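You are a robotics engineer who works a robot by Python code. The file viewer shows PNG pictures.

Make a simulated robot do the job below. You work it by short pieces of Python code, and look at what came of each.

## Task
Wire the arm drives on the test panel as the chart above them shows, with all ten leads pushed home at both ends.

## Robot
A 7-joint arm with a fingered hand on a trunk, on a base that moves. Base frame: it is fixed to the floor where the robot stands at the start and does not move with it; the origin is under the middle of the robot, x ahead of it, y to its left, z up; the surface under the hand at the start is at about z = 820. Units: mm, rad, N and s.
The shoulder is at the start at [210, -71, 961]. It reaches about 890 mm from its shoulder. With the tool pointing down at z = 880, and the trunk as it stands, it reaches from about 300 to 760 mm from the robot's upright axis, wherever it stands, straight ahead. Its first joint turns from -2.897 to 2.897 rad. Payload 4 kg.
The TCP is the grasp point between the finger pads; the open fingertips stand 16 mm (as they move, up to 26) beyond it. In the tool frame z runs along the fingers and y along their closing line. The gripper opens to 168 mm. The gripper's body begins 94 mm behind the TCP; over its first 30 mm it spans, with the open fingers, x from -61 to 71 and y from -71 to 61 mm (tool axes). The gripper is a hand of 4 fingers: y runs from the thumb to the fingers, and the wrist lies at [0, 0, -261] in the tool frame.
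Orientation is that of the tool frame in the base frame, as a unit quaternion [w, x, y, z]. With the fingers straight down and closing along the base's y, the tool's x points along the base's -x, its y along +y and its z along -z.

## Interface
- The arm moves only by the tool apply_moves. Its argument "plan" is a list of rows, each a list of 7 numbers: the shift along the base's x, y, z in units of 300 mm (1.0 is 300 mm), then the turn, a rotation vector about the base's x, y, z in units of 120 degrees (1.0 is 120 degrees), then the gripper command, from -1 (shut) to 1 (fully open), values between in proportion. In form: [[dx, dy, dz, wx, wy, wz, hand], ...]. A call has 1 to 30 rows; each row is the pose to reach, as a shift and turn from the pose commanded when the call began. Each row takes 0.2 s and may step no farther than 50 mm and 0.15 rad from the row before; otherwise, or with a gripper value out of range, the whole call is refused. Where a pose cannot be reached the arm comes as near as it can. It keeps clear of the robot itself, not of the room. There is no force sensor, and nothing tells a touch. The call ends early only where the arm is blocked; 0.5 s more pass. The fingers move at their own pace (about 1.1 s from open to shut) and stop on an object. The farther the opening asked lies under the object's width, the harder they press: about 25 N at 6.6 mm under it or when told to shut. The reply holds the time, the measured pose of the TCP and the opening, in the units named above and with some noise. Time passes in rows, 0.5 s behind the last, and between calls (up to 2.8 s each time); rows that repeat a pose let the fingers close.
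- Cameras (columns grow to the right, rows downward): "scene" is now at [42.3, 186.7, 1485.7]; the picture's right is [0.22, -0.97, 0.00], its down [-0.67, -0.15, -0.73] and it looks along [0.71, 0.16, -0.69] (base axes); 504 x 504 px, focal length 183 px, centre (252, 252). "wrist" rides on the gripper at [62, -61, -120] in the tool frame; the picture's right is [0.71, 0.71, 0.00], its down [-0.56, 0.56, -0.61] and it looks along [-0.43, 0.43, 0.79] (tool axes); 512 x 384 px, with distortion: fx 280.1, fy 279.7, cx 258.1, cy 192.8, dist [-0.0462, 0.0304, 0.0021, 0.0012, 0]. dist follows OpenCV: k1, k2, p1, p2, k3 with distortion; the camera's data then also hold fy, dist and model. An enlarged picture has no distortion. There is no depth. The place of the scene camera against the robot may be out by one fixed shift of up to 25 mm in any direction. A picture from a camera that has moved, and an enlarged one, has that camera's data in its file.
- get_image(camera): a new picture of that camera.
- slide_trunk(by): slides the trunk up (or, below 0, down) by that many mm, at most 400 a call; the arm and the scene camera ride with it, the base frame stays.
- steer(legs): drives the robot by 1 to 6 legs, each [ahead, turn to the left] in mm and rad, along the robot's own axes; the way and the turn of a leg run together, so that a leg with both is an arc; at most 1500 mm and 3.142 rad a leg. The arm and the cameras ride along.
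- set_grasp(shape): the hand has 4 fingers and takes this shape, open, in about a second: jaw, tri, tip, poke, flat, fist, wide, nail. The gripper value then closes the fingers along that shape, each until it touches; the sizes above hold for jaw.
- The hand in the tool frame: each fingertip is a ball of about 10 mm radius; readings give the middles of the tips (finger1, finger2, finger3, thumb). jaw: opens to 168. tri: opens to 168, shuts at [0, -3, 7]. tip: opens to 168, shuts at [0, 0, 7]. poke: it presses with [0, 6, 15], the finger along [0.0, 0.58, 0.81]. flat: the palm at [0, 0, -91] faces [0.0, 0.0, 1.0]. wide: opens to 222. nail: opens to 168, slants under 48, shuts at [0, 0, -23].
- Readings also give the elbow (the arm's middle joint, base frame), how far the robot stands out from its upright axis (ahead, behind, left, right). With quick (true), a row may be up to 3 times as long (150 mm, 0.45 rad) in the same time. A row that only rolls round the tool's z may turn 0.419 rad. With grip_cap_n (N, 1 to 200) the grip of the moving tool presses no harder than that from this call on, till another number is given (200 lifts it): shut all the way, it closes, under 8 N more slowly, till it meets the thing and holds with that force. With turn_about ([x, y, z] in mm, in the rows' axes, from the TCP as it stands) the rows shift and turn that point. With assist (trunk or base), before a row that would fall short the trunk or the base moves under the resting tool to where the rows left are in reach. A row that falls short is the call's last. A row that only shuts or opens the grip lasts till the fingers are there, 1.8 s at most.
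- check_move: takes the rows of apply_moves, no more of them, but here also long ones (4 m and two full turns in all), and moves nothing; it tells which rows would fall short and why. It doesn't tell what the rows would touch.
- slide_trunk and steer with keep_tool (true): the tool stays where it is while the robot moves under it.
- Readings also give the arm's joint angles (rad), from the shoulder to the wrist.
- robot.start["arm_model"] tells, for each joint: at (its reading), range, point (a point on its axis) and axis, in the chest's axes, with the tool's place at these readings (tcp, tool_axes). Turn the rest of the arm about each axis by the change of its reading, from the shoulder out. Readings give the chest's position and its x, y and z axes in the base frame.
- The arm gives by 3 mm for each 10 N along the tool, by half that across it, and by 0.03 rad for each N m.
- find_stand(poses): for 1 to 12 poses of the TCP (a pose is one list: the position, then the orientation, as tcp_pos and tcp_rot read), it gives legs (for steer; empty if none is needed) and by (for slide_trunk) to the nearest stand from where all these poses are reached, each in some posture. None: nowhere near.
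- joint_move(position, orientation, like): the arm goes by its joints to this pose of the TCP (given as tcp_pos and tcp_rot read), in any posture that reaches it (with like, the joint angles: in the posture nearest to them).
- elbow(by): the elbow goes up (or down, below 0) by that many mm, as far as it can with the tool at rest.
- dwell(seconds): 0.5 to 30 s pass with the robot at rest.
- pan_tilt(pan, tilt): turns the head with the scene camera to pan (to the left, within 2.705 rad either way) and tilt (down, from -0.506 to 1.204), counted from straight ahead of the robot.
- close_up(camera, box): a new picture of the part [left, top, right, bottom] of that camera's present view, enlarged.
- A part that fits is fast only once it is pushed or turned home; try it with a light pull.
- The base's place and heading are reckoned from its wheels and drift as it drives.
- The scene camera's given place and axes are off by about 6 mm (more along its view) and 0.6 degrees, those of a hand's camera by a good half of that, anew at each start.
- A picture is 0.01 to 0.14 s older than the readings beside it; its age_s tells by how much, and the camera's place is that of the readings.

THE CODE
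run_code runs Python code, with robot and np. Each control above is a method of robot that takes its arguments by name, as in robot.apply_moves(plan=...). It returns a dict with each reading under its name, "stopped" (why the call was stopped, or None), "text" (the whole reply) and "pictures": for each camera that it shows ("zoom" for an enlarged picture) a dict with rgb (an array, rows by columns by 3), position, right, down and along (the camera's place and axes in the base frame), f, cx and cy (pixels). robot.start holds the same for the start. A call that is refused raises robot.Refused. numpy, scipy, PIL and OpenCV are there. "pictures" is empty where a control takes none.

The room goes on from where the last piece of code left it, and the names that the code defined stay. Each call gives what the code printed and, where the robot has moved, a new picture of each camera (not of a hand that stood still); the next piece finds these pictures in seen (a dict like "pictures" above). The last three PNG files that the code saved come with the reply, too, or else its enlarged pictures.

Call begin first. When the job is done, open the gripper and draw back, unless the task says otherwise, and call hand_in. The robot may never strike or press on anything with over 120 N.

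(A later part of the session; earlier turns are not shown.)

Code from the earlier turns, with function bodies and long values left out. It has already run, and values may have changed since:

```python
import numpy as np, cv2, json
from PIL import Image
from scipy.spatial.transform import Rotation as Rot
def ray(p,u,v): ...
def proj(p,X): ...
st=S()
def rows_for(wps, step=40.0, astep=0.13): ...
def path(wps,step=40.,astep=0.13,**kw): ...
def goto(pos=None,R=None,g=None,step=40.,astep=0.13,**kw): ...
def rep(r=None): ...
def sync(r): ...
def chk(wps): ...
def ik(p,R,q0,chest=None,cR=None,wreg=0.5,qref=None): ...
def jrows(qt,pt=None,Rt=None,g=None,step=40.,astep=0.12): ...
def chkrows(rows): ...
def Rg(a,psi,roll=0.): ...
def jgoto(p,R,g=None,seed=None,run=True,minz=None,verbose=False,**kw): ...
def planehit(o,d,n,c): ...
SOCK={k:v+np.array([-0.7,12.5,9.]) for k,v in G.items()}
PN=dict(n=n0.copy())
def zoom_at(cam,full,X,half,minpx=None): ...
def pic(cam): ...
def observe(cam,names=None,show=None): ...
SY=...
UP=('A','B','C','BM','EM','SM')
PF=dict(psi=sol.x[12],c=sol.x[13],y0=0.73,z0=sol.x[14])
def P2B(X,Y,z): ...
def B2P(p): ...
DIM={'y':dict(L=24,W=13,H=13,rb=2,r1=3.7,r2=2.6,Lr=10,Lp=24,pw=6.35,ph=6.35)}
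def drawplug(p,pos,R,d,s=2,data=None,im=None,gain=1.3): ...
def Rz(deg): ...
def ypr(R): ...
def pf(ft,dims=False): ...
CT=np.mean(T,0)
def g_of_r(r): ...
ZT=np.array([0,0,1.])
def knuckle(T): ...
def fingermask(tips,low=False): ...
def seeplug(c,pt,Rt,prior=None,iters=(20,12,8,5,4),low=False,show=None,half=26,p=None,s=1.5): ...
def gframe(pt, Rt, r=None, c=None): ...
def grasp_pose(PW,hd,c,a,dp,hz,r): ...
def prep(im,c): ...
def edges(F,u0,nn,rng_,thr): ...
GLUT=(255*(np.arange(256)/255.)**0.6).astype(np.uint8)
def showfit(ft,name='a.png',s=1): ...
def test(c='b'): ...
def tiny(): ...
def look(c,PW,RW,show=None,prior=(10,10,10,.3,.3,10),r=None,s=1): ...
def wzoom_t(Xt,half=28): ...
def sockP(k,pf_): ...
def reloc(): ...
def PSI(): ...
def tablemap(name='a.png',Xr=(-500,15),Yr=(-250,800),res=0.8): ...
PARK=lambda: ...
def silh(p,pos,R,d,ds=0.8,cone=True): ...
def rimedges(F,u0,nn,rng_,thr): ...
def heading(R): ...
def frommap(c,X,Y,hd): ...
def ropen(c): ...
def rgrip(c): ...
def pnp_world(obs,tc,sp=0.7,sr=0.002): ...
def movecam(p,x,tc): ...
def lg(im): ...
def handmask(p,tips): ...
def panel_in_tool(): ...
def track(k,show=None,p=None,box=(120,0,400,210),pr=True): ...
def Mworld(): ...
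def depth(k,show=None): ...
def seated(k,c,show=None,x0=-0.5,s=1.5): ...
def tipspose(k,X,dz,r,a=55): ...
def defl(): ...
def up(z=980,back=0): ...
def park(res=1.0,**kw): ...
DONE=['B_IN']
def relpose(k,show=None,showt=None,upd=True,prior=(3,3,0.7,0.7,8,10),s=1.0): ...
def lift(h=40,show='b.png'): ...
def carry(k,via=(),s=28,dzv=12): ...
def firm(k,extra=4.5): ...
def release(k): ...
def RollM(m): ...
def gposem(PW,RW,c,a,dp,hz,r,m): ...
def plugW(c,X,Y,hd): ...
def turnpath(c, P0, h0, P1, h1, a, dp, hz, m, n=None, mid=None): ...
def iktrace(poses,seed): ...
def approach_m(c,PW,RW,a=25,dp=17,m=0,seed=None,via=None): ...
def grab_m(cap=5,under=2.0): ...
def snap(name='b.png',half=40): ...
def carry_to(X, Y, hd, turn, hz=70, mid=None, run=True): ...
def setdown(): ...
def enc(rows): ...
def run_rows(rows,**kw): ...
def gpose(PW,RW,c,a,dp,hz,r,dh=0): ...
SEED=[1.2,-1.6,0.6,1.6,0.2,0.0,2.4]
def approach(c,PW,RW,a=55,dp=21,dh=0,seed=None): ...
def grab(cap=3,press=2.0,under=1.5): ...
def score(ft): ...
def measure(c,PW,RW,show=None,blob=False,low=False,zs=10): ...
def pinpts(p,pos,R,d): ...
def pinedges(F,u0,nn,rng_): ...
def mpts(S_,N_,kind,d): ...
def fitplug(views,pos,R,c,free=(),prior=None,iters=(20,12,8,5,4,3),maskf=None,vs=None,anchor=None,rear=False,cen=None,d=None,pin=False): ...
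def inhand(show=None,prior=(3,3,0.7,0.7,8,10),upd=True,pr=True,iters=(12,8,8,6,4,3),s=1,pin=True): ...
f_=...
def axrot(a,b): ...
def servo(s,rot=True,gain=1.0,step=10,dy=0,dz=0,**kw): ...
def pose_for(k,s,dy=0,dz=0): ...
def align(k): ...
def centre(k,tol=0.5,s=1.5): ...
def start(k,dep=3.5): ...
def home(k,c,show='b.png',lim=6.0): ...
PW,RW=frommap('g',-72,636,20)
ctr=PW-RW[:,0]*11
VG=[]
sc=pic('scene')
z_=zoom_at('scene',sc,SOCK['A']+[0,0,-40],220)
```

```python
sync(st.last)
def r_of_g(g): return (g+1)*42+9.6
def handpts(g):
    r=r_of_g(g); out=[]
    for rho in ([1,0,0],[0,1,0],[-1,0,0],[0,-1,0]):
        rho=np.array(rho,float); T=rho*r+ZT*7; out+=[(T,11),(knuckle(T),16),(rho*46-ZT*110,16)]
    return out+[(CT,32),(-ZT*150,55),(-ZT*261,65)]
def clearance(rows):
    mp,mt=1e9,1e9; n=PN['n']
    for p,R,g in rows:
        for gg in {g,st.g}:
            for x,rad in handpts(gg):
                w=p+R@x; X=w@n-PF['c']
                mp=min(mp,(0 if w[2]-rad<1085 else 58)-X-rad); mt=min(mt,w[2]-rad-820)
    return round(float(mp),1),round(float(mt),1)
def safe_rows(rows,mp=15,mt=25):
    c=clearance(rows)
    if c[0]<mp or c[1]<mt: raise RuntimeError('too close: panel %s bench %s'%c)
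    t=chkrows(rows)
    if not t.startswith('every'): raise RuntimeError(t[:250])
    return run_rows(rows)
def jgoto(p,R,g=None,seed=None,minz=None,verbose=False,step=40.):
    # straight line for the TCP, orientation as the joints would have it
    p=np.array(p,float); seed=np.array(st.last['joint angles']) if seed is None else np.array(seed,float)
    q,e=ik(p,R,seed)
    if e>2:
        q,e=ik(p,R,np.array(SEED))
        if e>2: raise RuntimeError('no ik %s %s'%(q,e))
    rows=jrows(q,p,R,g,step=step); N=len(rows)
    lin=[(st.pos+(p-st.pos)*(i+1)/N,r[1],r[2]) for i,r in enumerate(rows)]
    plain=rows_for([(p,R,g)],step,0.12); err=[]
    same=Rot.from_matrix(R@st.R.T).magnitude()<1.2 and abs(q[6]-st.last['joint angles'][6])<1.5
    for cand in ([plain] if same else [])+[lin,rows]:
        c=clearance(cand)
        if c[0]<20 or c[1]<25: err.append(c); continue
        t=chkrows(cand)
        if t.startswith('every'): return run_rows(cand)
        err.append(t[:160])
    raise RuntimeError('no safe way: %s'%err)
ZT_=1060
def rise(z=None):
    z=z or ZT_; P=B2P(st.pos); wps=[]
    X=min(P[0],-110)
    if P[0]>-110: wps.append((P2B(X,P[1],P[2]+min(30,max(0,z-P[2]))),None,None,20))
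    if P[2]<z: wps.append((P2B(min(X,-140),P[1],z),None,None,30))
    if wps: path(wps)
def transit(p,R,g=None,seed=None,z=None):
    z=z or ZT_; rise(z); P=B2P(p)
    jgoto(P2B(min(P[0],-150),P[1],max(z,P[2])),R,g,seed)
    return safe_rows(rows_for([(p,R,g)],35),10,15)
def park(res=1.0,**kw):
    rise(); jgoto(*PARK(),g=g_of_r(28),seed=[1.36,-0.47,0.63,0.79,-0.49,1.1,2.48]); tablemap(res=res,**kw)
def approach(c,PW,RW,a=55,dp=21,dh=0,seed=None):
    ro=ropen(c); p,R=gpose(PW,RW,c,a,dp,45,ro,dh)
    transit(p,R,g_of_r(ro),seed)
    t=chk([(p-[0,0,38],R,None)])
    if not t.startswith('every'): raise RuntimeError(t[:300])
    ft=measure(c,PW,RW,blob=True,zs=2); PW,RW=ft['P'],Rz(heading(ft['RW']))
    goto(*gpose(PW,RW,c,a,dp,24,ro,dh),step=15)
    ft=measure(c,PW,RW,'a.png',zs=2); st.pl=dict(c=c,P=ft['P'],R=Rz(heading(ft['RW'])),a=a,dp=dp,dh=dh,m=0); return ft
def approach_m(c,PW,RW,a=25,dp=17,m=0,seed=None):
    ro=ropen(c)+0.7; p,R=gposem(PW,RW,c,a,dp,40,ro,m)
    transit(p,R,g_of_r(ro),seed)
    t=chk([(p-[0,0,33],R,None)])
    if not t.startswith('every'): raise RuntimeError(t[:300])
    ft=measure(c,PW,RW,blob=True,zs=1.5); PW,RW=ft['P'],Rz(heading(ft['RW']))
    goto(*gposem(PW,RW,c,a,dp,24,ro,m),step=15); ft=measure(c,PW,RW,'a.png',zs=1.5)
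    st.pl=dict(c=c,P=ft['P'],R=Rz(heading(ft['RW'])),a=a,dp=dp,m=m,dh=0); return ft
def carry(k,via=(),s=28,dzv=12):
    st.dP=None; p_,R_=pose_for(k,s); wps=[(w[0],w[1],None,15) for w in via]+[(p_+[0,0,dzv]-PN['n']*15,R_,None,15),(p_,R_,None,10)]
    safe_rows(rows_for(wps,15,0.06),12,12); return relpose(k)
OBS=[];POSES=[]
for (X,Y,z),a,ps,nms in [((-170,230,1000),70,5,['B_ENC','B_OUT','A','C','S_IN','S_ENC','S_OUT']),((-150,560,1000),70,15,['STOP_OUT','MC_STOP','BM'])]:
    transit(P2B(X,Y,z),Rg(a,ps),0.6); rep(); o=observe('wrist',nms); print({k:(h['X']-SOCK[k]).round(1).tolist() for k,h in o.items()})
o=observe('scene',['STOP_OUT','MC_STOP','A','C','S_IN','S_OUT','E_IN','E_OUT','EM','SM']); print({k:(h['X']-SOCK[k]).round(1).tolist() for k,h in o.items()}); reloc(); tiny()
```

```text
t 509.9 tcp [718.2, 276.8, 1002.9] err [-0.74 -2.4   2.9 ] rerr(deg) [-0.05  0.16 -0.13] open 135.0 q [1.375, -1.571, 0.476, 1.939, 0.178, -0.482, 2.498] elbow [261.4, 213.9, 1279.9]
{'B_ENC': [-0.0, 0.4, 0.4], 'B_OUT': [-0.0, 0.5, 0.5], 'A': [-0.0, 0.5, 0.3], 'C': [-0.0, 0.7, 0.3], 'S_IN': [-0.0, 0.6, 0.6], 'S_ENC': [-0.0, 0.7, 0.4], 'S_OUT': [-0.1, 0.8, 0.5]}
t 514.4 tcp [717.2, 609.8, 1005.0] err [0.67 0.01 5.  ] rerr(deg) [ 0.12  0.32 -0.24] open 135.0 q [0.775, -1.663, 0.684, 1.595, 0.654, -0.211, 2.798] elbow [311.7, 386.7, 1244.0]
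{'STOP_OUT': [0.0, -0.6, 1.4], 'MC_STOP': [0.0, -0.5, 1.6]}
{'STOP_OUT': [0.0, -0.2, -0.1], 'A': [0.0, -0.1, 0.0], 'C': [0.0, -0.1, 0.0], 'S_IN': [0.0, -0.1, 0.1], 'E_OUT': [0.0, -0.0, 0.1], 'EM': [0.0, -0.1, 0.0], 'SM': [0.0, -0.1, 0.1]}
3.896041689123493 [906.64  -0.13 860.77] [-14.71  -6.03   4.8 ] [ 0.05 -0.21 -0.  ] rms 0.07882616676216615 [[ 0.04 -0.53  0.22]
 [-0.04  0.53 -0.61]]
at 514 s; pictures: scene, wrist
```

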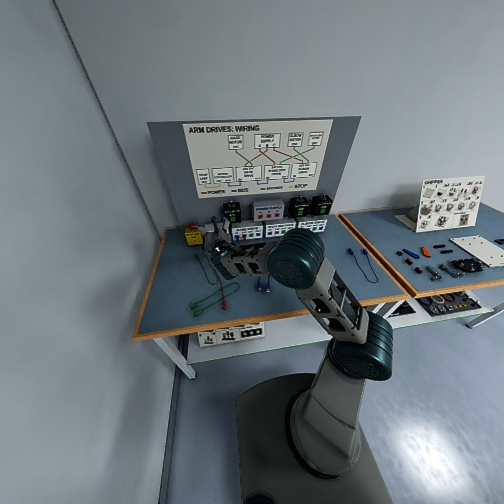

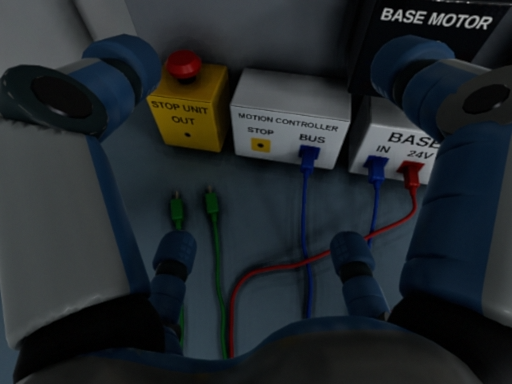

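```python
st.pos=st.pos+np.array([0,-1,3.3])
ctr=PW-RW[:,0]*11; VG=[]
for i,(a_,ps) in enumerate([(55,24),(62,62),(50,12)]):
    p_=ctr+[0,0,75]-Rz(ps)[:,0]*(a_-45)*1.8; R_=Rg(a_,ps)
    safe_rows(rows_for([(p_,R_,g_of_r(42))],30),15,20)
    st.last=robot.dwell(seconds=0.5); print(defl()); VG.append(zoom_at('wrist',pic('wrist'),ctr,32))
f_=fitplug(VG,PW,RW,'g',free=('L','W','H'),iters=(30,20,12,8,5),vs=0.7,prior=[5,5,0.5,1,1,10],rear=True); pf(f_,1)
f_=fitplug(VG,f_['pos'],f_['R'],'g',free=('L','W','H','rb','r1','r2','Lr'),iters=(12,8,8,6,4),vs=0.7,prior=[5,5,0.5,1,1,10],rear=True,d=f_['d'],pin=True); pf(f_,1); print(f_['rpin'].round(1)); showfit(f_)
```

```text
[ 2.51 -0.04 -0.85]
[-0.16  1.55 -0.05]
[ 1.16 -0.2  -1.05]
pos [798.42 696.48 826.74] ypr [26.93 -0.5   0.16] n 337 / 377 med 0.12 sd [0.43 0.42 0.44 0.32 0.3  0.06] ({'L': 28.16, 'W': 13.16, 'H': 12.44, 'rb': 2.7, 'r1': 4.0, 'r2': 2.74, 'Lr': 10.0, 'Lp': 14, 'pw': 3.5, 'ph': 3.5}, array([ 0.56,  0.31,  0.77, -0.03, -0.55, -0.37, -0.54,  0.23, -0.37]))
pos [798.46 696.53 826.27] ypr [26.93  0.13  0.51] n 418 / 459 med 0.13 sd [0.44 0.42 0.46 0.28 0.24 0.04] ({'L': 28.02, 'W': 13.11, 'H': 12.81, 'rb': 2.54, 'r1': 4.02, 'r2': 2.75, 'Lr': 10.19, 'Lp': 14, 'pw': 3.5, 'ph': 3.5}, array([ 0.55,  0.27,  0.79, -0.01, -0.43, -0.69, -0.53,  0.17, -0.6 ]))
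[-0.1  0.1  0.1  0.1  0.2  0.2  0.4  0.8 -0.2 -0.2 -0.1 -0.1 -0.  -0.   0.   0.1  0.3  0.9  0.1 -0.1 -0.1 -0.2  0.1  0.9  0.   0.   0.   0.   0.   0.   0.1
  0.   0.3 -0.2 -0.2 -0.1 -0.1 -0.1 -0.1 -0.1 -0.   0.2  0.9  0.2  0.1  0.1  0.1  0.3  1.  -0.1 -0.1 -0.   0.   0.  -0.   0.1  0.2 -0.1 -0.1  0.  -0.  -0.
 -0.   0.  -0.   0.3  0.8 -0.1 -0.1  0.1 -0.1 -0.2  0.6]
at 521 s; pictures: scene, wrist, a.png
```

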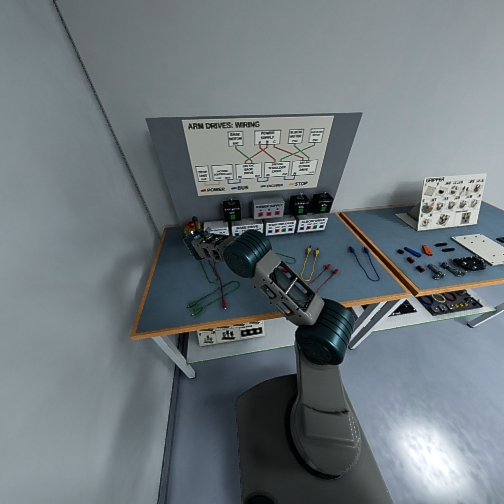

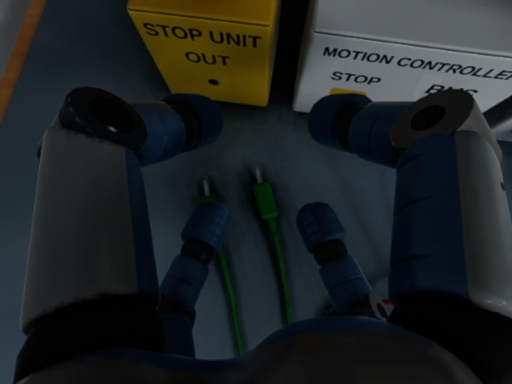

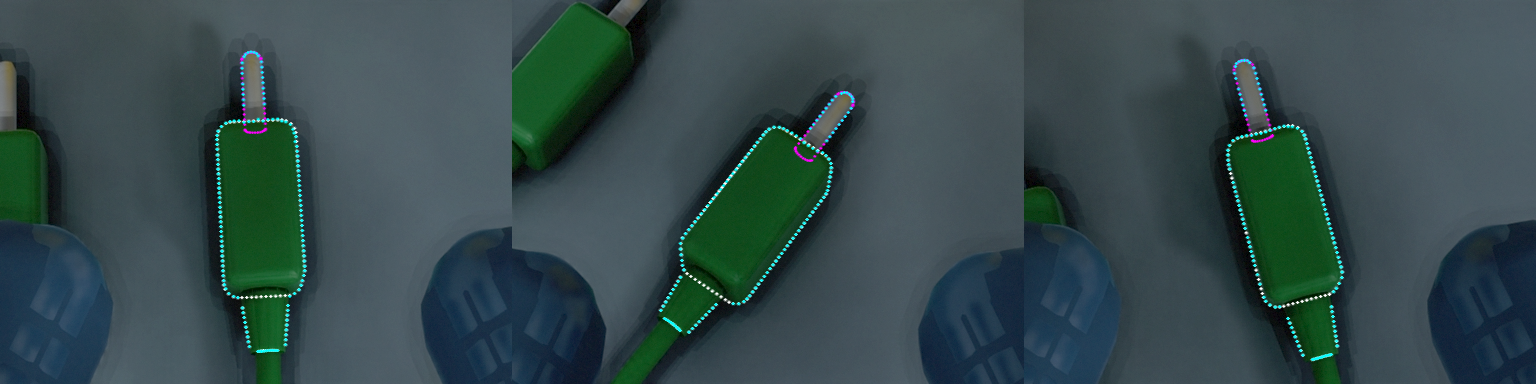

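```python
def relpose(k,show=None,showt=None,upd=True,prior=(3,3,0.7,0.7,8,10),s=1.0):
    tr=track(k,showt,pr=False); ft=inhand(None,pr=False,upd=upd,prior=prior); d=DIM[st.pl['c']]
    if tr is None:
        O,M=panel_in_tool(); tr=dict(c=O+M@np.array([0,SY[k],118*(k in UP)])+(st.R.T@st.dP if st.dP is not None else 0),M=M,n=0,sd=np.zeros(3))
    tip=tr['M'].T@(ft['pos']+ft['R'][:,0]*d['Lp']-tr['c']); e=ypr(tr['M'].T@ft['R']); L,ee=gframe(ft['pos'],ft['R'])
    print(' tip-hole',tip,'ypr',e.round(1),'| pinch',L.round(1),'n',ft['n'],ft['nrim'],ft['nfront'],ft['npin'],'%.2f'%ft['med'],'| panel',tr['n'],'defl',defl().round(1))
    if show:
        p=ft['data'][0][0]; im=drawplug(p,ft['pos'],ft['R'],ft['d'],s,ft['data'][0],im=cv2.resize(GLUT[p['rgb']],None,fx=s,fy=s,interpolation=cv2.INTER_CUBIC))
        cv2.drawMarker(im,tuple(int(round((a+.5)*s-.5)) for a in proj(p,tr['c'])),(255,255,0),0,12,1); Image.fromarray(im).save(show)
    st.rel=dict(tip=tip,R=tr['M'].T@ft['R'],ft=ft,tr=tr); return st.rel
PW,RW=f_['pos'],Rz(heading(f_['R']))
ft=approach('g',PW,RW,dp=21); ft=grab(); ft=lift(70,None)
p_,R_=pose_for('B_ENC',60,dz=40)
rel=carry('B_ENC',via=[(P2B(-105,B2P(st.pos)[1]-40,p_[2]),None),(p_,R_)],dzv=20); rel=align('B_ENC')
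```

```text
plug [-61.3 639.  826.4] ypr [23.1  0.1  0.2] n 105 11 12 0.19 | defl [-0.4  0.3  1.6]
 plug [-61.8 639.7 827. ] ypr [23.  0. -0.] n 61 11 9 0.20 | defl [-0.3  1.2  0.7]
 down defl [0.2 0.5 2.7] shut: 31.7 [[21.0, 0.0, 4.9], [0.0, 21.7, 5.5], [-19.6, 0.9, 5.6], [-0.5, -22.7, 4.9]] defl [-0.4 -0.3  0.7]
 in hand: pinch [-21.7  -0.9   3.3] tilt,yaw,roll [55.1 -2.7  0.2] | tip [-48.  643.5 826.2] ypr [20.2  0.1  0.2] n 70 11 11 21 0.22 | defl [-0.4 -0.3  0.7]
 in hand: pinch [-21.9  -0.8   4.2] tilt,yaw,roll [50.8 -1.8 -0.7] | tip [-47.7 644.1 898. ] ypr [21.2 -4.2 -0.5] n 95 11 13 24 0.29 | defl [ 1.   0.6 -0.1]
 tip-hole [-27.17  -0.48  -0.13] ypr [-2.3 -1.9 -0.3] | pinch [-22.1  -0.8   4.8] n 90 11 12 25 0.28 | panel 228 defl [ 1.  -1.1 -1.1]
 tip-hole [-10.77  -0.28   1.96] ypr [-0.2 -2.7 -1. ] | pinch [-22.   -0.9   4.9] n 87 11 5 19 0.33 | panel 162 defl [-0.6  0.1 -0.4]
 tip-hole [-4.11  0.31 -1.93] ypr [-0.1  2.6 -0.7] | pinch [-22.   -0.9   4.2] n 91 10 8 21 0.27 | panel 100 defl [ 1.7 -0.2 -1.2]
  (weak fit: pitch kept)
 tip-hole [-2.11 -0.32  0.05] ypr [-0.2  2.6 -0.5] | pinch [-22.   -0.9   4.2] n 81 10 8 12 0.29 | panel 60 defl [ 1.3  0.5 -1.5]
at 553 s; pictures: scene, wrist, a.png, c.png
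```

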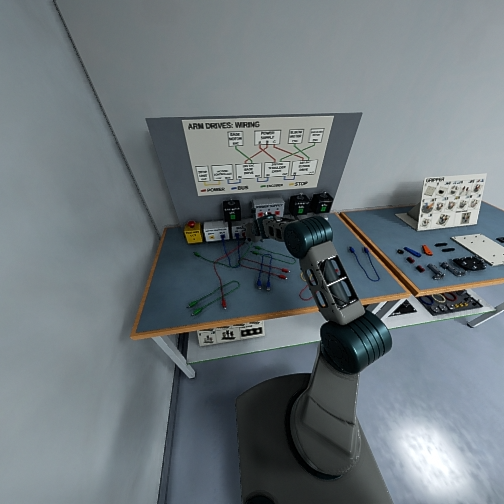

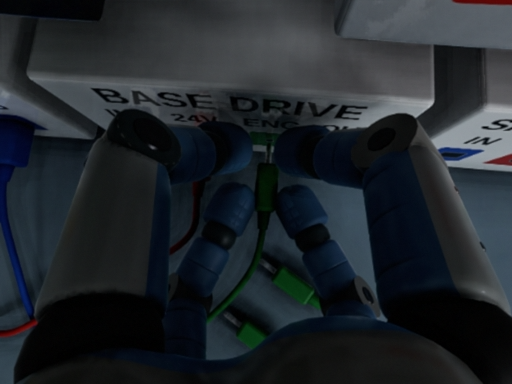

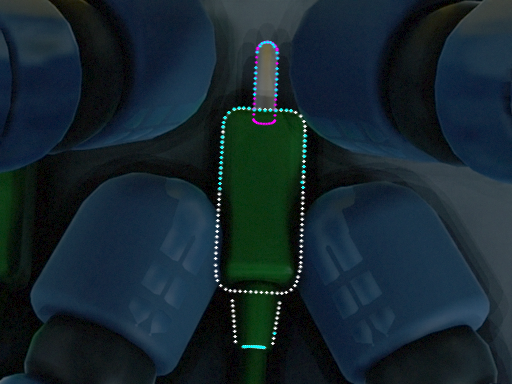

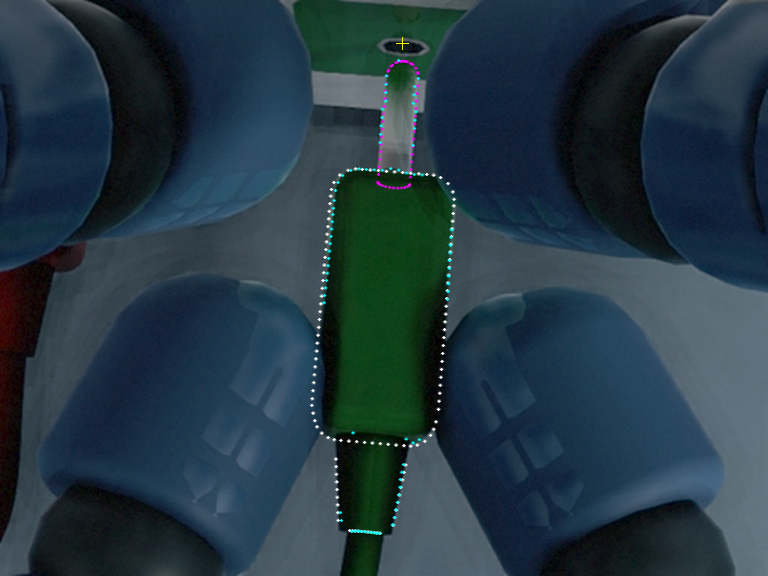

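```python
print(st.last['opening'],st.last['fingertips'])
def centre(k,tol=0.45,s=1.5,dz=0.2):
    for i in range(5):
        t=st.rel['tip']
        if max(abs(t[1]),abs(t[2]-dz))<tol: return True
        servo(min(s,-t[0]),rot=False,gain=0.65,dz=dz); relpose(k)
    return False
rel=relpose('B_ENC')
if centre('B_ENC'): rel=start('B_ENC',4.5)
```

```text
31.1 [[21.0, 0.0, 4.9], [0.0, 21.7, 5.5], [-19.6, 0.9, 5.6], [-0.5, -22.7, 4.9]]
 tip-hole [-1.86 -0.2   2.29] ypr [-0.2 -1.8 -0.9] | pinch [-21.9  -0.9   4.7] n 77 10 7 14 0.32 | panel 62 defl [ 1.3  0.5 -1.5]
  (weak fit: pitch kept)
 tip-hole [-1.7  -0.14  0.83] ypr [-0.  -1.8 -0.9] | pinch [-21.9  -0.9   5. ] n 79 11 6 11 0.28 | panel 66 defl [ 0.   0.4 -0.4]
  (weak fit: pitch kept)
 tip-hole [-0.56  0.58  0.07] ypr [-0.1 -1.7 -0.7] | pinch [-21.9  -0.9   5.2] n 86 10 8 8 0.33 | panel 54 defl [ 1.6  1.3 -1.2]
  (weak fit: pitch kept)
 tip-hole [-1.47 -0.21  0.39] ypr [-0.2 -1.7 -0.5] | pinch [-22.   -0.9   5.3] n 80 10 8 9 0.27 | panel 67 defl [0.4 0.2 0.6]
  (weak fit: pitch kept)
 tip-hole [ 2.56 -0.25 -0.52] ypr [-1.  -1.7 -0.8] | pinch [-20.9  -0.9   5.4] n 81 11 9 8 0.31 | panel 19 defl [ 0.1  2.1 -2.1]
at 571 s; pictures: scene, wrist, a.png
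```

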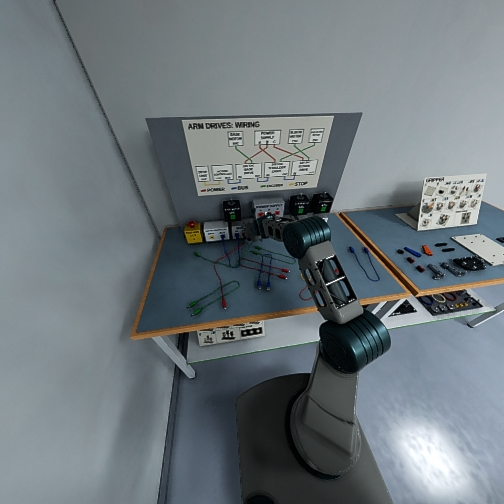

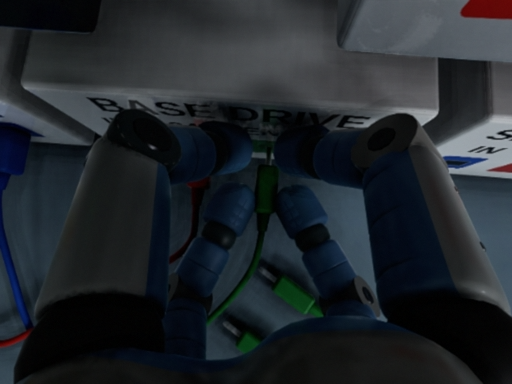

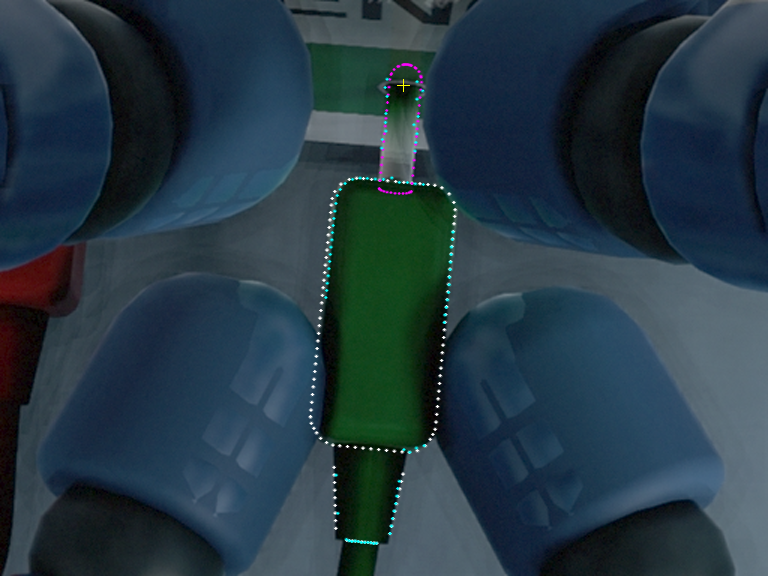

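```python
firm('B_ENC',extra=3.5); snap('c.png'); release('B_ENC'); ft=seated('B_ENC','g','a.png',-1,1)
```

```text
firm: 27.8 [[6.4, -0.8, -1.3], [0.2, 19.7, 4.1], [-16.9, -0.1, 3.5], [0.9, -13.7, 2.2]] defl [ 0.1  1.8 -1.6]
  push 3 of 11.4 defl [-0.6  0.9 -1.3]
  push 6 of 11.4 defl [-2.2  0.6 -0.9]
  push 9 of 11.4 defl [-3.3  1.1 -1.6]
  push 12 of 11.4 defl [-6.   0.8 -1.2]
  advance 5.8
 eased: 28.6 [[16.8, -0.1, 4.3], [0.5, 24.0, 5.9], [-21.5, 0.1, 5.5], [-0.3, -19.4, 3.5]]
 open: 33.5 [[25.5, 0.3, 6.3], [0.4, 26.1, 6.2], [-26.7, -0.9, 6.3], [0.1, -26.6, 7.6]]
 seated B_ENC : body front - face [ 3.79 -0.3   0.02] ypr [-0.83  1.17 -0.4 ] n 54 11 0 0.38 sd [0.2  0.19 0.3 ] panel n 139
at 588 s; pictures: scene, wrist, c.png, a.png
```

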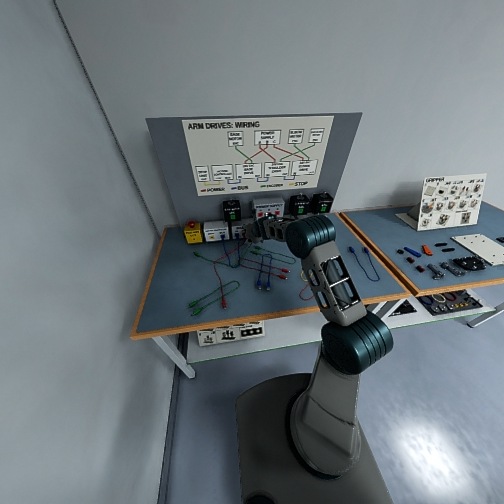

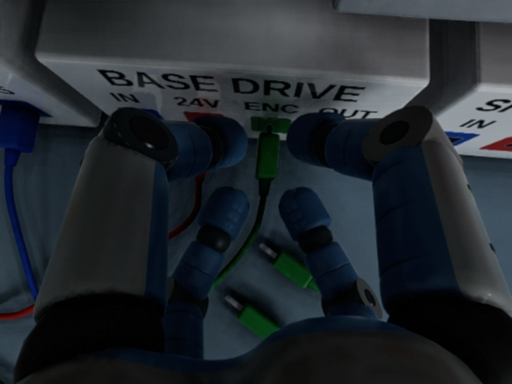

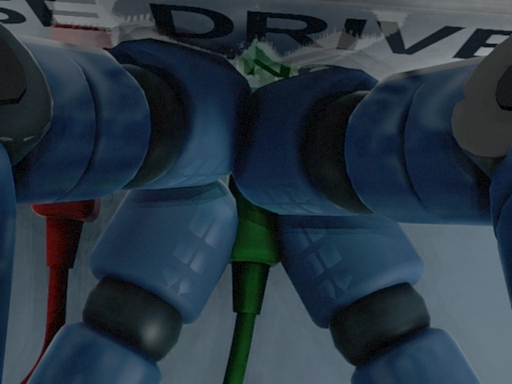

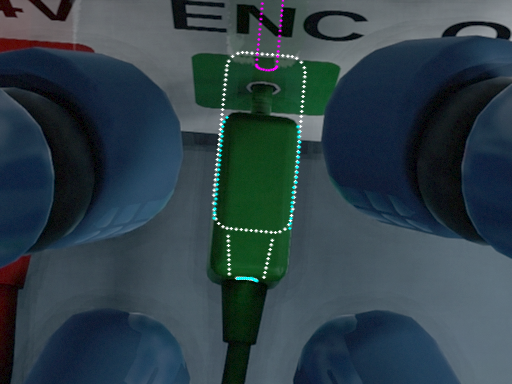

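```python
def seated2(k,c,show=None,cands=(-0.3,-4,-8)):
    tr=track(k,None,pr=False)
    if tr is None: return None
    p=wzoom_t(tr['c']-tr['M'][:,0]*22,34); fm=fingermask(st.last['fingertips'],True)
    def mf(p,u0):
        X=np.array([planehit(*ray(p,*u),tr['M'][:,0],tr['M'][:,0]@tr['c']) for u in u0]); Y=(X-tr['c'])@tr['M']
        return fm(p,u0)&(Y[:,2]<(-13 if k!='STOP_OUT' else -28))
    fs=[]
    for x0 in cands:
        ft=fitplug([p],tr['c']+tr['M'][:,0]*x0,tr['M'],c,prior=[8,0.5,0.3,5,2,4],iters=(15,12,8,5,4),maskf=mf,cen=np.array([0.,0,0]),rear=(c!='b')); fs.append(ft)
    ft=max(fs,key=lambda f:f['n']*np.exp(-f['med'])+2*f['nrim']); ft['gap']=-(tr['M'].T@(ft['pos']-tr['c']))[0]
    print(' seated',k,': gap %.2f'%ft['gap'],(tr['M'].T@(ft['pos']-tr['c']))[1:].round(1),'ypr',ypr(tr['M'].T@ft['R']).round(1),'n',ft['n'],ft['nrim'],'%.2f'%ft['med'],'panel',tr['n'])
    if show: showfit(ft,show,1)
    st.gap=ft['gap']; return ft
def home(k,c,show='b.png',lim=6.0,gap=0):
    rr=15.5 if c in 'by' else 14.6; gap=max(gap,0)
    goto(None,None,g_of_r(21)); goto(*tipspose(k,-46-gap,3,21),step=8); track(k,pr=False); goto(*tipspose(k,-42-gap,0,rr+1),step=8)
    goto(None,None,g_of_r(rr),grip_cap_n=14); st.last=robot.dwell(seconds=0.7); d0=defl()[0]; out=[]
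    for i in range(7+int(gap/2.5)):
        goto(st.pos+PN['n']*(6 if i==0 else 2.5),step=2.5); out.append(round(float(defl()[0]-d0),1))
        if out[-1]<-lim: break
    print(' home: defl',out,defl().round(1))
    goto(st.pos+PN['n']*min(out[-1]+1,0),step=3); goto(None,None,g_of_r(22),grip_cap_n=1); st.last=robot.dwell(seconds=0.7)
    path([(st.pos-PN['n']*8,None,None,4),(st.pos-PN['n']*20+[0,0,25],None,None,8)]); goto(None,None,g_of_r(34)); st.dP=None; st.last=robot.dwell(seconds=0.5)
    return seated2(k,c,show)
ft=seated2('B_ENC','g','a.png')
if 3<st.gap<9: ft=home('B_ENC','g',gap=st.gap)
```

```text
seated B_ENC : gap 5.95 [ 0.1 -0.7] ypr [-0.7 -2.7  6.5] n 106 10 0.32 panel 139
 home: defl [-3.2, -2.8, -3.5, -4.7, -5.1, -7.6] [-8.1  1.2 -2. ]
 seated B_ENC : gap -0.50 [ 0.  -0.2] ypr [ 0.  -2.   5.3] n 81 11 0.27 panel 109
at 602 s; pictures: scene, wrist, a.png, b.png
```

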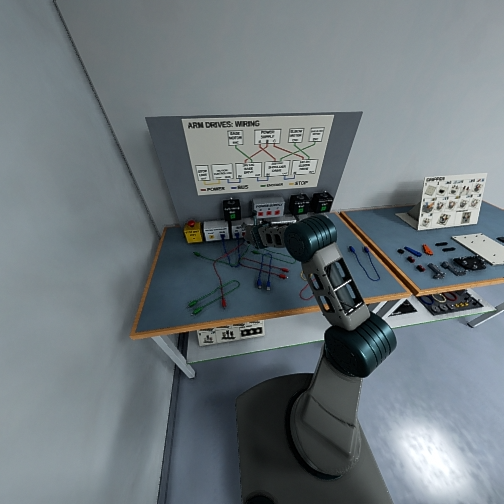

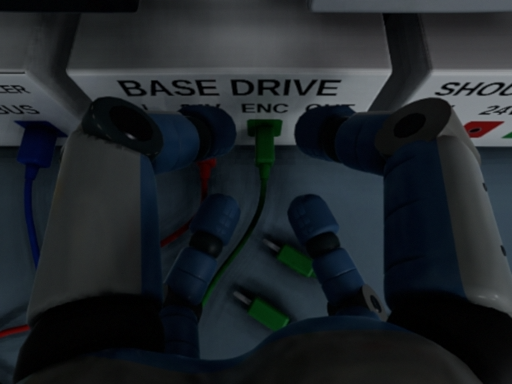

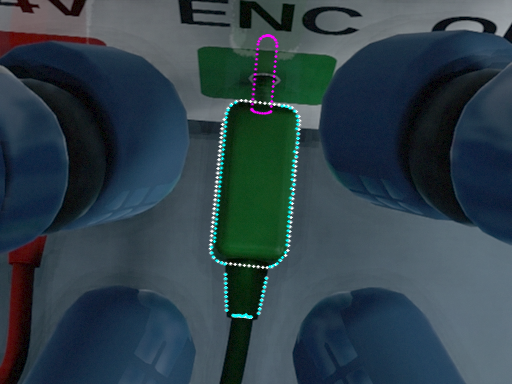

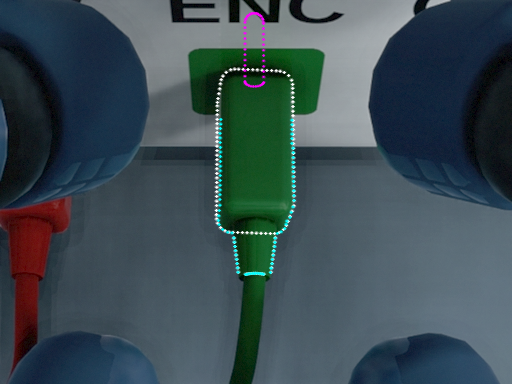

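```python
DONE.append('B_ENC'); park(0.7,Xr=(-480,15),Yr=(150,760))
```

```text
at 608 s; pictures: scene, wrist, a.png
```

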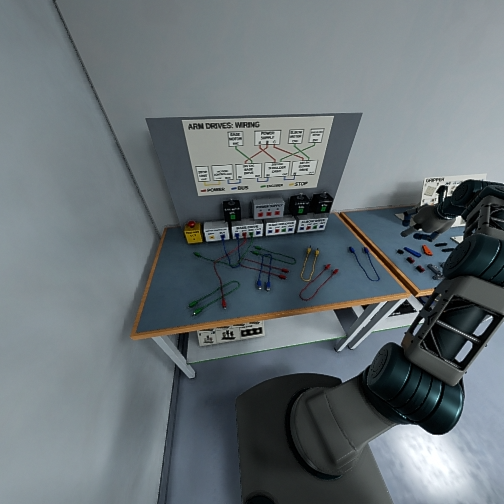

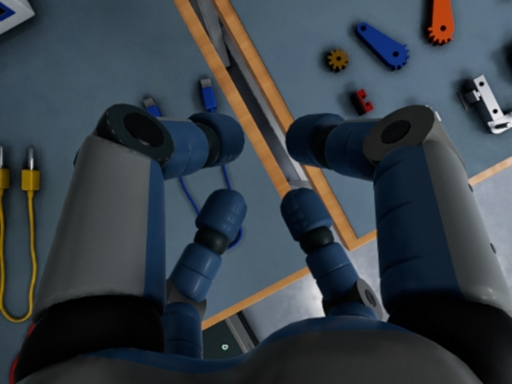

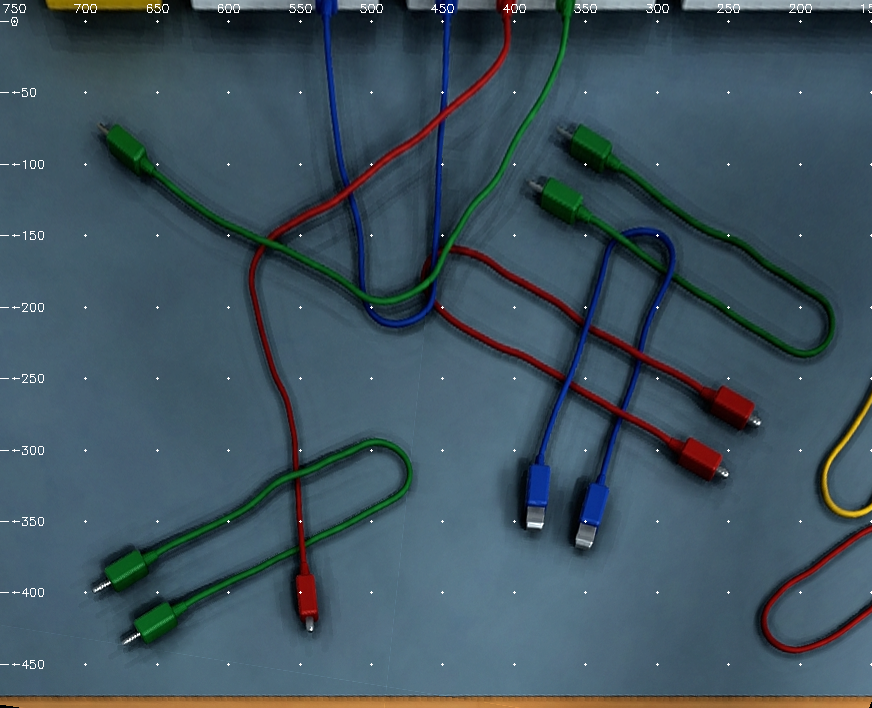

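```python
def rr_(): t=np.array(st.last['fingertips']); return np.hypot(t[:,0],t[:,1])
def tighten(target=None):
    c=st.pl['c']; target=target or rgrip(c)-1.3
    for cap in (4.5,6,7.5,9):
        r=rr_()
        if (r[0]+r[3])/2<target: break
        goto(None,None,None,grip_cap_n=cap); st.last=robot.dwell(seconds=0.8); print('  cap',cap,st.last['opening'],rr_().round(1))
def grab(cap=3,press=1.5,under=1.8):
    pl=st.pl; c=pl['c']; ro=ropen(c)
    p,R=gpose(pl['P'],pl['R'],c,pl['a'],pl['dp'],9.4,ro,pl['dh'])
    path([(p+[0,0,3],R,None,8),(p-[0,0,press],R,None,3)]); d1=defl()
    path([(p-[0,0,press+1.3],R,g_of_r(rgrip(c)-under))],grip_cap_n=cap); st.last=robot.dwell(seconds=1.0)
    print(' down defl',d1.round(1),'shut:',st.last['opening'],rr_().round(1),'defl',defl().round(1)); tighten()
    Rn=Rz(heading(pl['R'])+pl['dh']); Pn=pl['P']+(Rn[:,0]-pl['R'][:,0])*pl['dp']
    pl['pt'],pl['Rt']=R.T@(Pn-(p-[0,0,1.5])),R.T@Rn; pl.pop('anchor',None)
    ft=inhand('a.png',prior=(5,5,3,0.3,0.3,10)); pl['anchor']=(ft['pos'],ft['R']); return ft
PW,RW=frommap('g',-89,672,48)
ft=approach('g',PW,RW,dp=22); ft=grab(); ft=lift(60,None); print(rr_())
p_,R_=pose_for('BM',70,dz=10)
rel=carry('BM',via=[(P2B(-125,B2P(st.pos)[1]-60,p_[2]-40),None),(p_,R_)],dzv=5); rel=align('BM')
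```

```text
map: front at [-79.72 682.36 826.55] heading 51.3 n 118 / 125 0.24
 plug [-81.8 678.3 828.1] ypr [49.6  0.   0. ] n 103 11 12 0.19 | defl [ 2.3  3.4 -1.3]
 plug [-81.  679.3 828.6] ypr [49.6 -0.  -0. ] n 67 11 10 0.14 | defl [ 0.3  1.7 -1.6]
 down defl [ 0.9  0.4 -1. ] shut: 25.7 [16.8 19.9 21.3 20.6] defl [0.2 0.9 0.1]
 in hand: pinch [-24.5   0.4   5.6] tilt,yaw,roll [55.   2.4  2.3] | tip [-72.3 692.6 826.8] ypr [52.  -0.   2.3] n 50 11 4 21 0.24 | defl [0.2 0.9 0.1]
 in hand: pinch [-24.5   0.2   5.9] tilt,yaw,roll [53.   2.6 -0.3] | tip [-72.2 692.8 887.8] ypr [52.2 -2.  -0.4] n 60 10 6 25 0.28 | defl [ 1.1  1.4 -1.2]
[16.82 19.9  21.3  20.62]
  (weak fit: pitch kept)
 tip-hole [-27.51  -0.47  -0.97] ypr [-0.6 -0.3  1.4] | pinch [-24.5   0.4   5.6] n 70 10 1 22 0.52 | panel 82 defl [ 0.7 -0.3 -1.9]
 tip-hole [-9.89  0.87  1.46] ypr [-0.1 -1.9 -0.6] | pinch [-24.5   0.1   6. ] n 65 8 5 23 0.29 | panel 69 defl [ 1.   1.1 -0.6]
  (weak fit: pitch kept)
 tip-hole [-5.11  0.6   0.48] ypr [ 0.1 -2.   0. ] | pinch [-24.4   0.2   5.9] n 53 11 5 15 0.29 | panel 62 defl [ 1.2  0.7 -0.7]
  (weak fit: pitch kept)
 tip-hole [-1.9  -0.01  0.27] ypr [-0.1 -2.  -0.9] | pinch [-24.4   0.1   5.9] n 52 11 0 13 0.34 | panel 55 defl [ 0.5  1.  -1.2]
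at 643 s; pictures: scene, wrist, a.png, c.png
```

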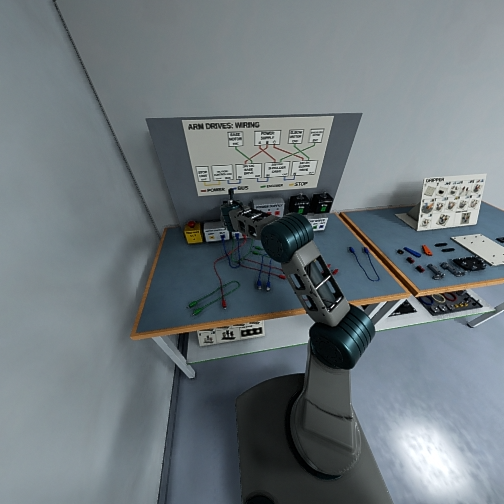

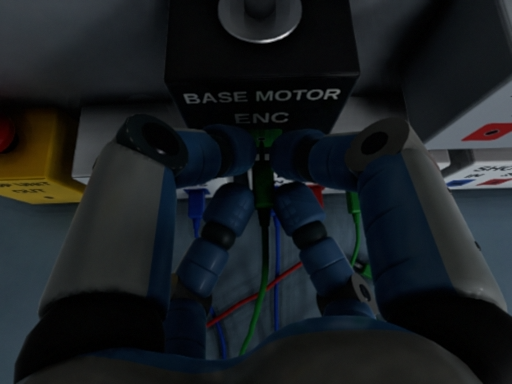

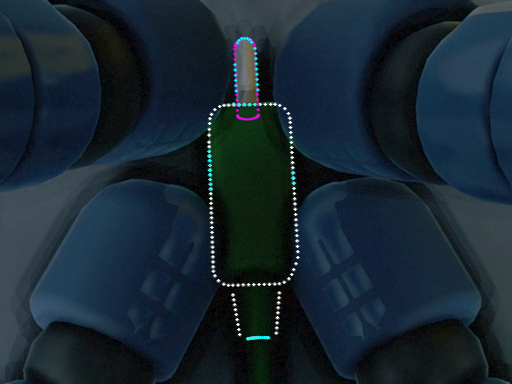

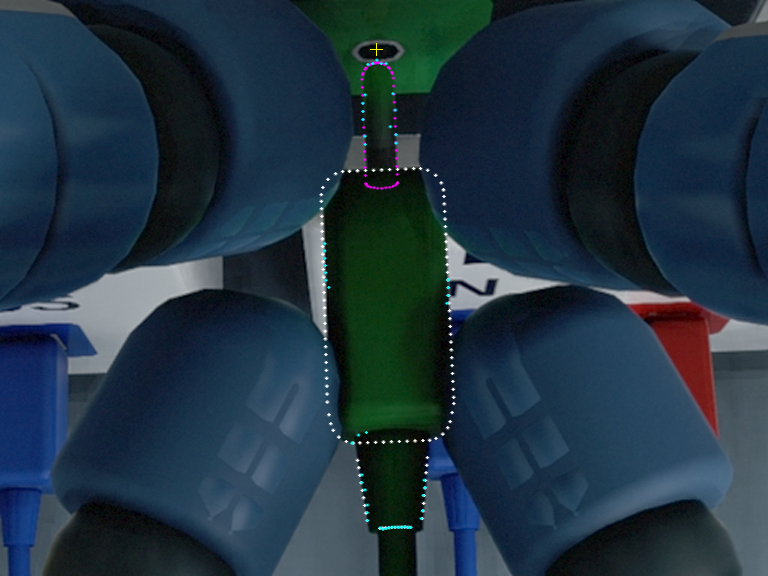

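```python
if centre('BM'): rel=start('BM',5)
```

```text
(weak fit: pitch kept)
 tip-hole [ 3.62 -0.35 -0.37] ypr [-1.  -1.9 -0.8] | pinch [-23.7   0.2   5.9] n 42 11 0 7 0.50 | panel 34 defl [-0.4  1.5 -1.5]
at 648 s; pictures: scene, wrist, a.png
```

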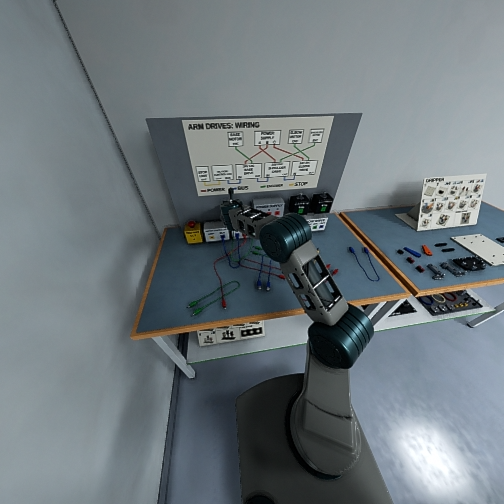

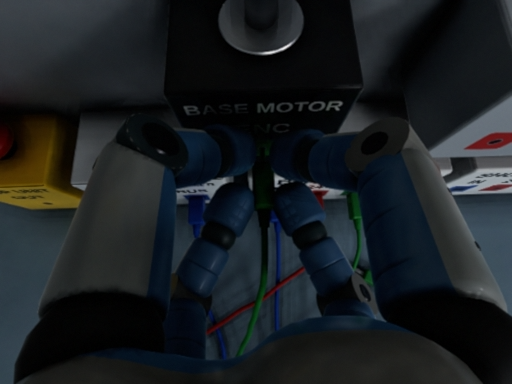

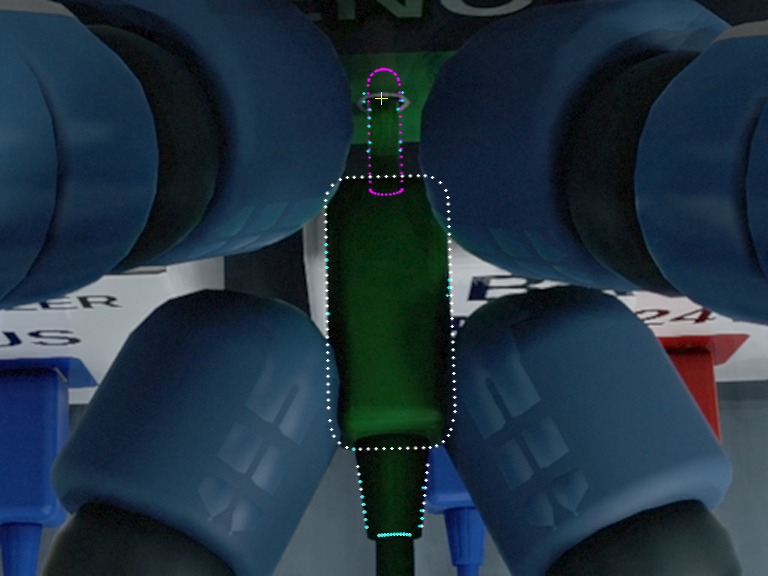

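```python
def firm(k,extra=3.5,dz=-1.2):
    c=st.pl['c']; rem=DIM[c]['Lp']-st.rel['tip'][0]; d0=defl()[0]
    goto(st.pos+[0,0,dz],None,g_of_r(12.5),grip_cap_n=14); st.last=robot.dwell(seconds=1)
    print(' firm:',st.last['opening'],rr_().round(1),'defl',defl().round(1)); tot=0; out=[]
    while tot<rem+extra+1:
        s_=min(3,rem+extra+1-tot); goto(st.pos+PN['n']*s_,step=1.5); tot+=s_
        df=defl(); out.append((round(float(tot),1),df.round(1).tolist()))
        if df[0]-d0<-5.5: break
    st.df=df[0]-d0; print('  push',out,'advance',round(tot+st.df,1),'of',round(rem,1))
def release(k):
    c=st.pl['c']; goto(st.pos+PN['n']*min(st.df+1.5,0),step=2)
    goto(None,None,None,grip_cap_n=1); st.last=robot.dwell(seconds=1.0)
    path([(st.pos-PN['n']*4,None,g_of_r(rgrip(c)+6),4),(st.pos-PN['n']*8,None,None,4)]); st.last=robot.dwell(seconds=1.0); print(' open:',st.last['opening'],rr_().round(1))
    goto(st.pos-PN['n']*16+[0,0,4],step=6); st.dP=None
firm('BM'); release('BM'); ft=seated2('BM','g','a.png')
```

```text
firm: 23.8 [ 7.  17.8 19.3 12.1] defl [-1.1  1.5  0.1]
  push [(3.0, [-0.7, 0.7, -0.1]), (6.0, [-1.3, 1.6, -0.6]), (9.0, [-2.3, 1.0, -1.5]), (12.0, [-4.6, 1.3, 0.8]), (14.9, [-6.2, 1.2, 1.0])] advance 9.1 of 10.4
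 open: 34.1 [25.6 25.9 26.  26.4]
 seated BM : gap 4.79 [-0.2 -0. ] ypr [ 0.4 -2.4 -1.4] n 95 11 0.14 panel 60
at 661 s; pictures: scene, wrist, a.png
```

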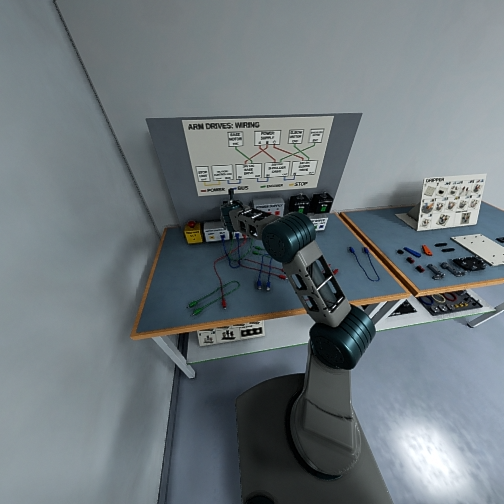

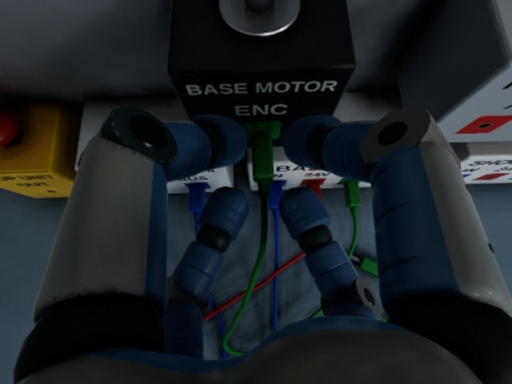

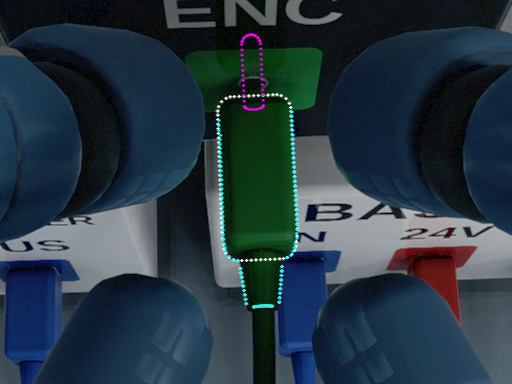

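```python
ft=home('BM','g',gap=st.gap); DONE.append('BM'); park(0.9)
```

```text
home: defl [-0.2, -2.5, -3.0, -6.3] [-5.4  1.4 -1. ]
 seated BM : gap 3.96 [-0.1 -0. ] ypr [ 0.4 -2.2 -1.1] n 91 11 0.21 panel 100
at 679 s; pictures: scene, wrist, b.png, a.png
```

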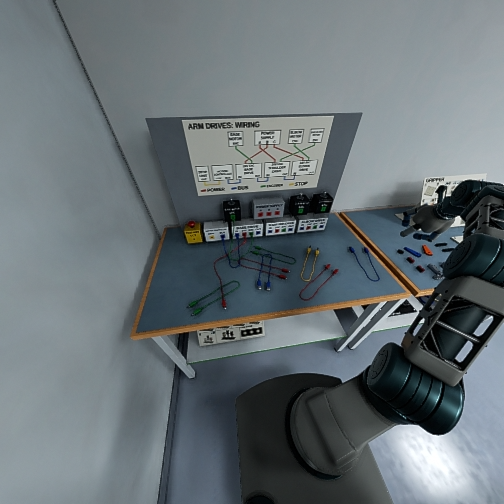

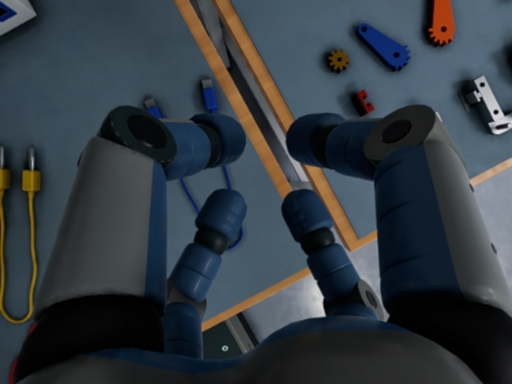

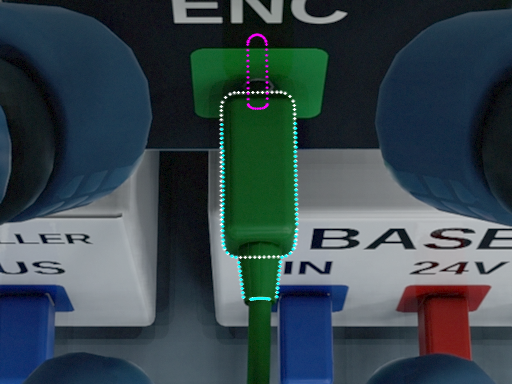

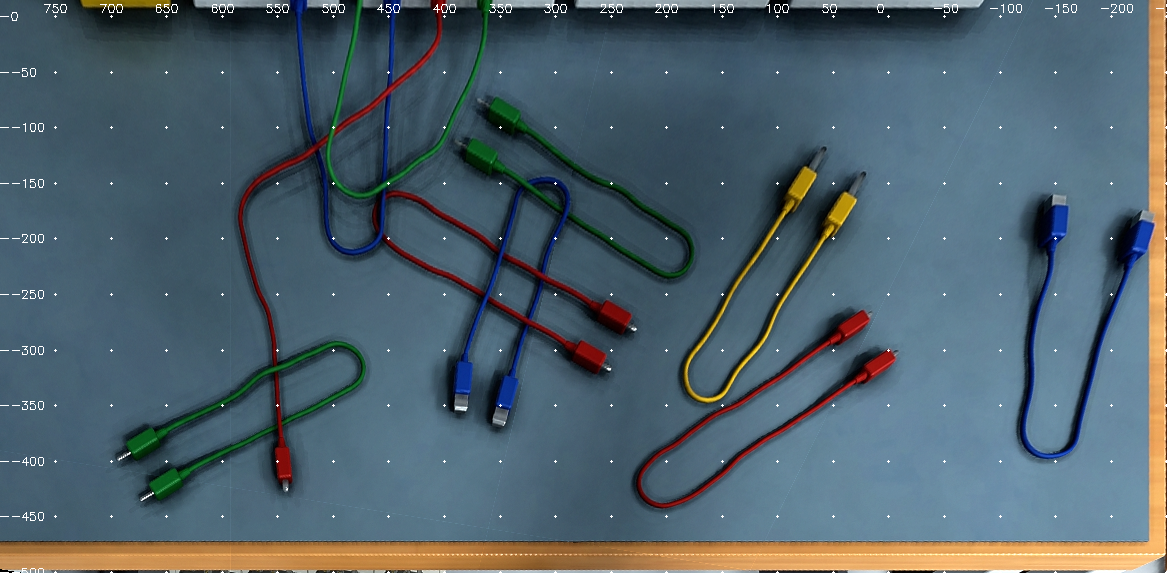

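```python
def home(k,c,show='b.png',lim=6.0,gap=0,hard=11):
    rr=15.5 if c in 'by' else 14.6; gap=max(gap,0)
    goto(None,None,g_of_r(21)); goto(*tipspose(k,-46-gap,3,21),step=8); track(k,pr=False); goto(*tipspose(k,-42-gap,0,rr+1),step=8)
    goto(None,None,g_of_r(rr),grip_cap_n=14); st.last=robot.dwell(seconds=0.7); d0=defl()[0]; out=[]; tot=0
    for i in range(9+int(gap/2)):
        s_=6 if i==0 else 2.2; goto(st.pos+PN['n']*s_,step=2.5); tot+=s_; df=float(defl()[0]-d0); out.append((round(df,1),round(tot+df-gap,1)))
        if df<-hard or (df<-lim and tot+df-gap>8.0): break
    print(' home: (defl,advance-gap)',out,defl().round(1))
    goto(st.pos+PN['n']*min(df+1,0),step=3); goto(None,None,g_of_r(22),grip_cap_n=1); st.last=robot.dwell(seconds=0.7)
    path([(st.pos-PN['n']*8,None,None,4),(st.pos-PN['n']*20+[0,0,25],None,None,8)]); goto(None,None,g_of_r(34)); st.dP=None; st.last=robot.dwell(seconds=0.5)
    return seated2(k,c,show)
st.dP=None; transit(*tipspose('BM',-62,28,21),g_of_r(21)); ft=home('BM','g',gap=4.0)
```

```text
home: (defl,advance-gap) [(-1.7, 0.3), (-0.7, 3.5), (-1.6, 4.8), (-3.6, 5.0), (-2.9, 7.9), (-4.7, 8.3), (-6.6, 8.6)] [-7.4  0.4 -0.2]
 seated BM : gap -0.41 [-0.2 -0.3] ypr [-0.1 -1.5 -0.5] n 81 11 0.25 panel 109
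at 698 s; pictures: scene, wrist, b.png
```

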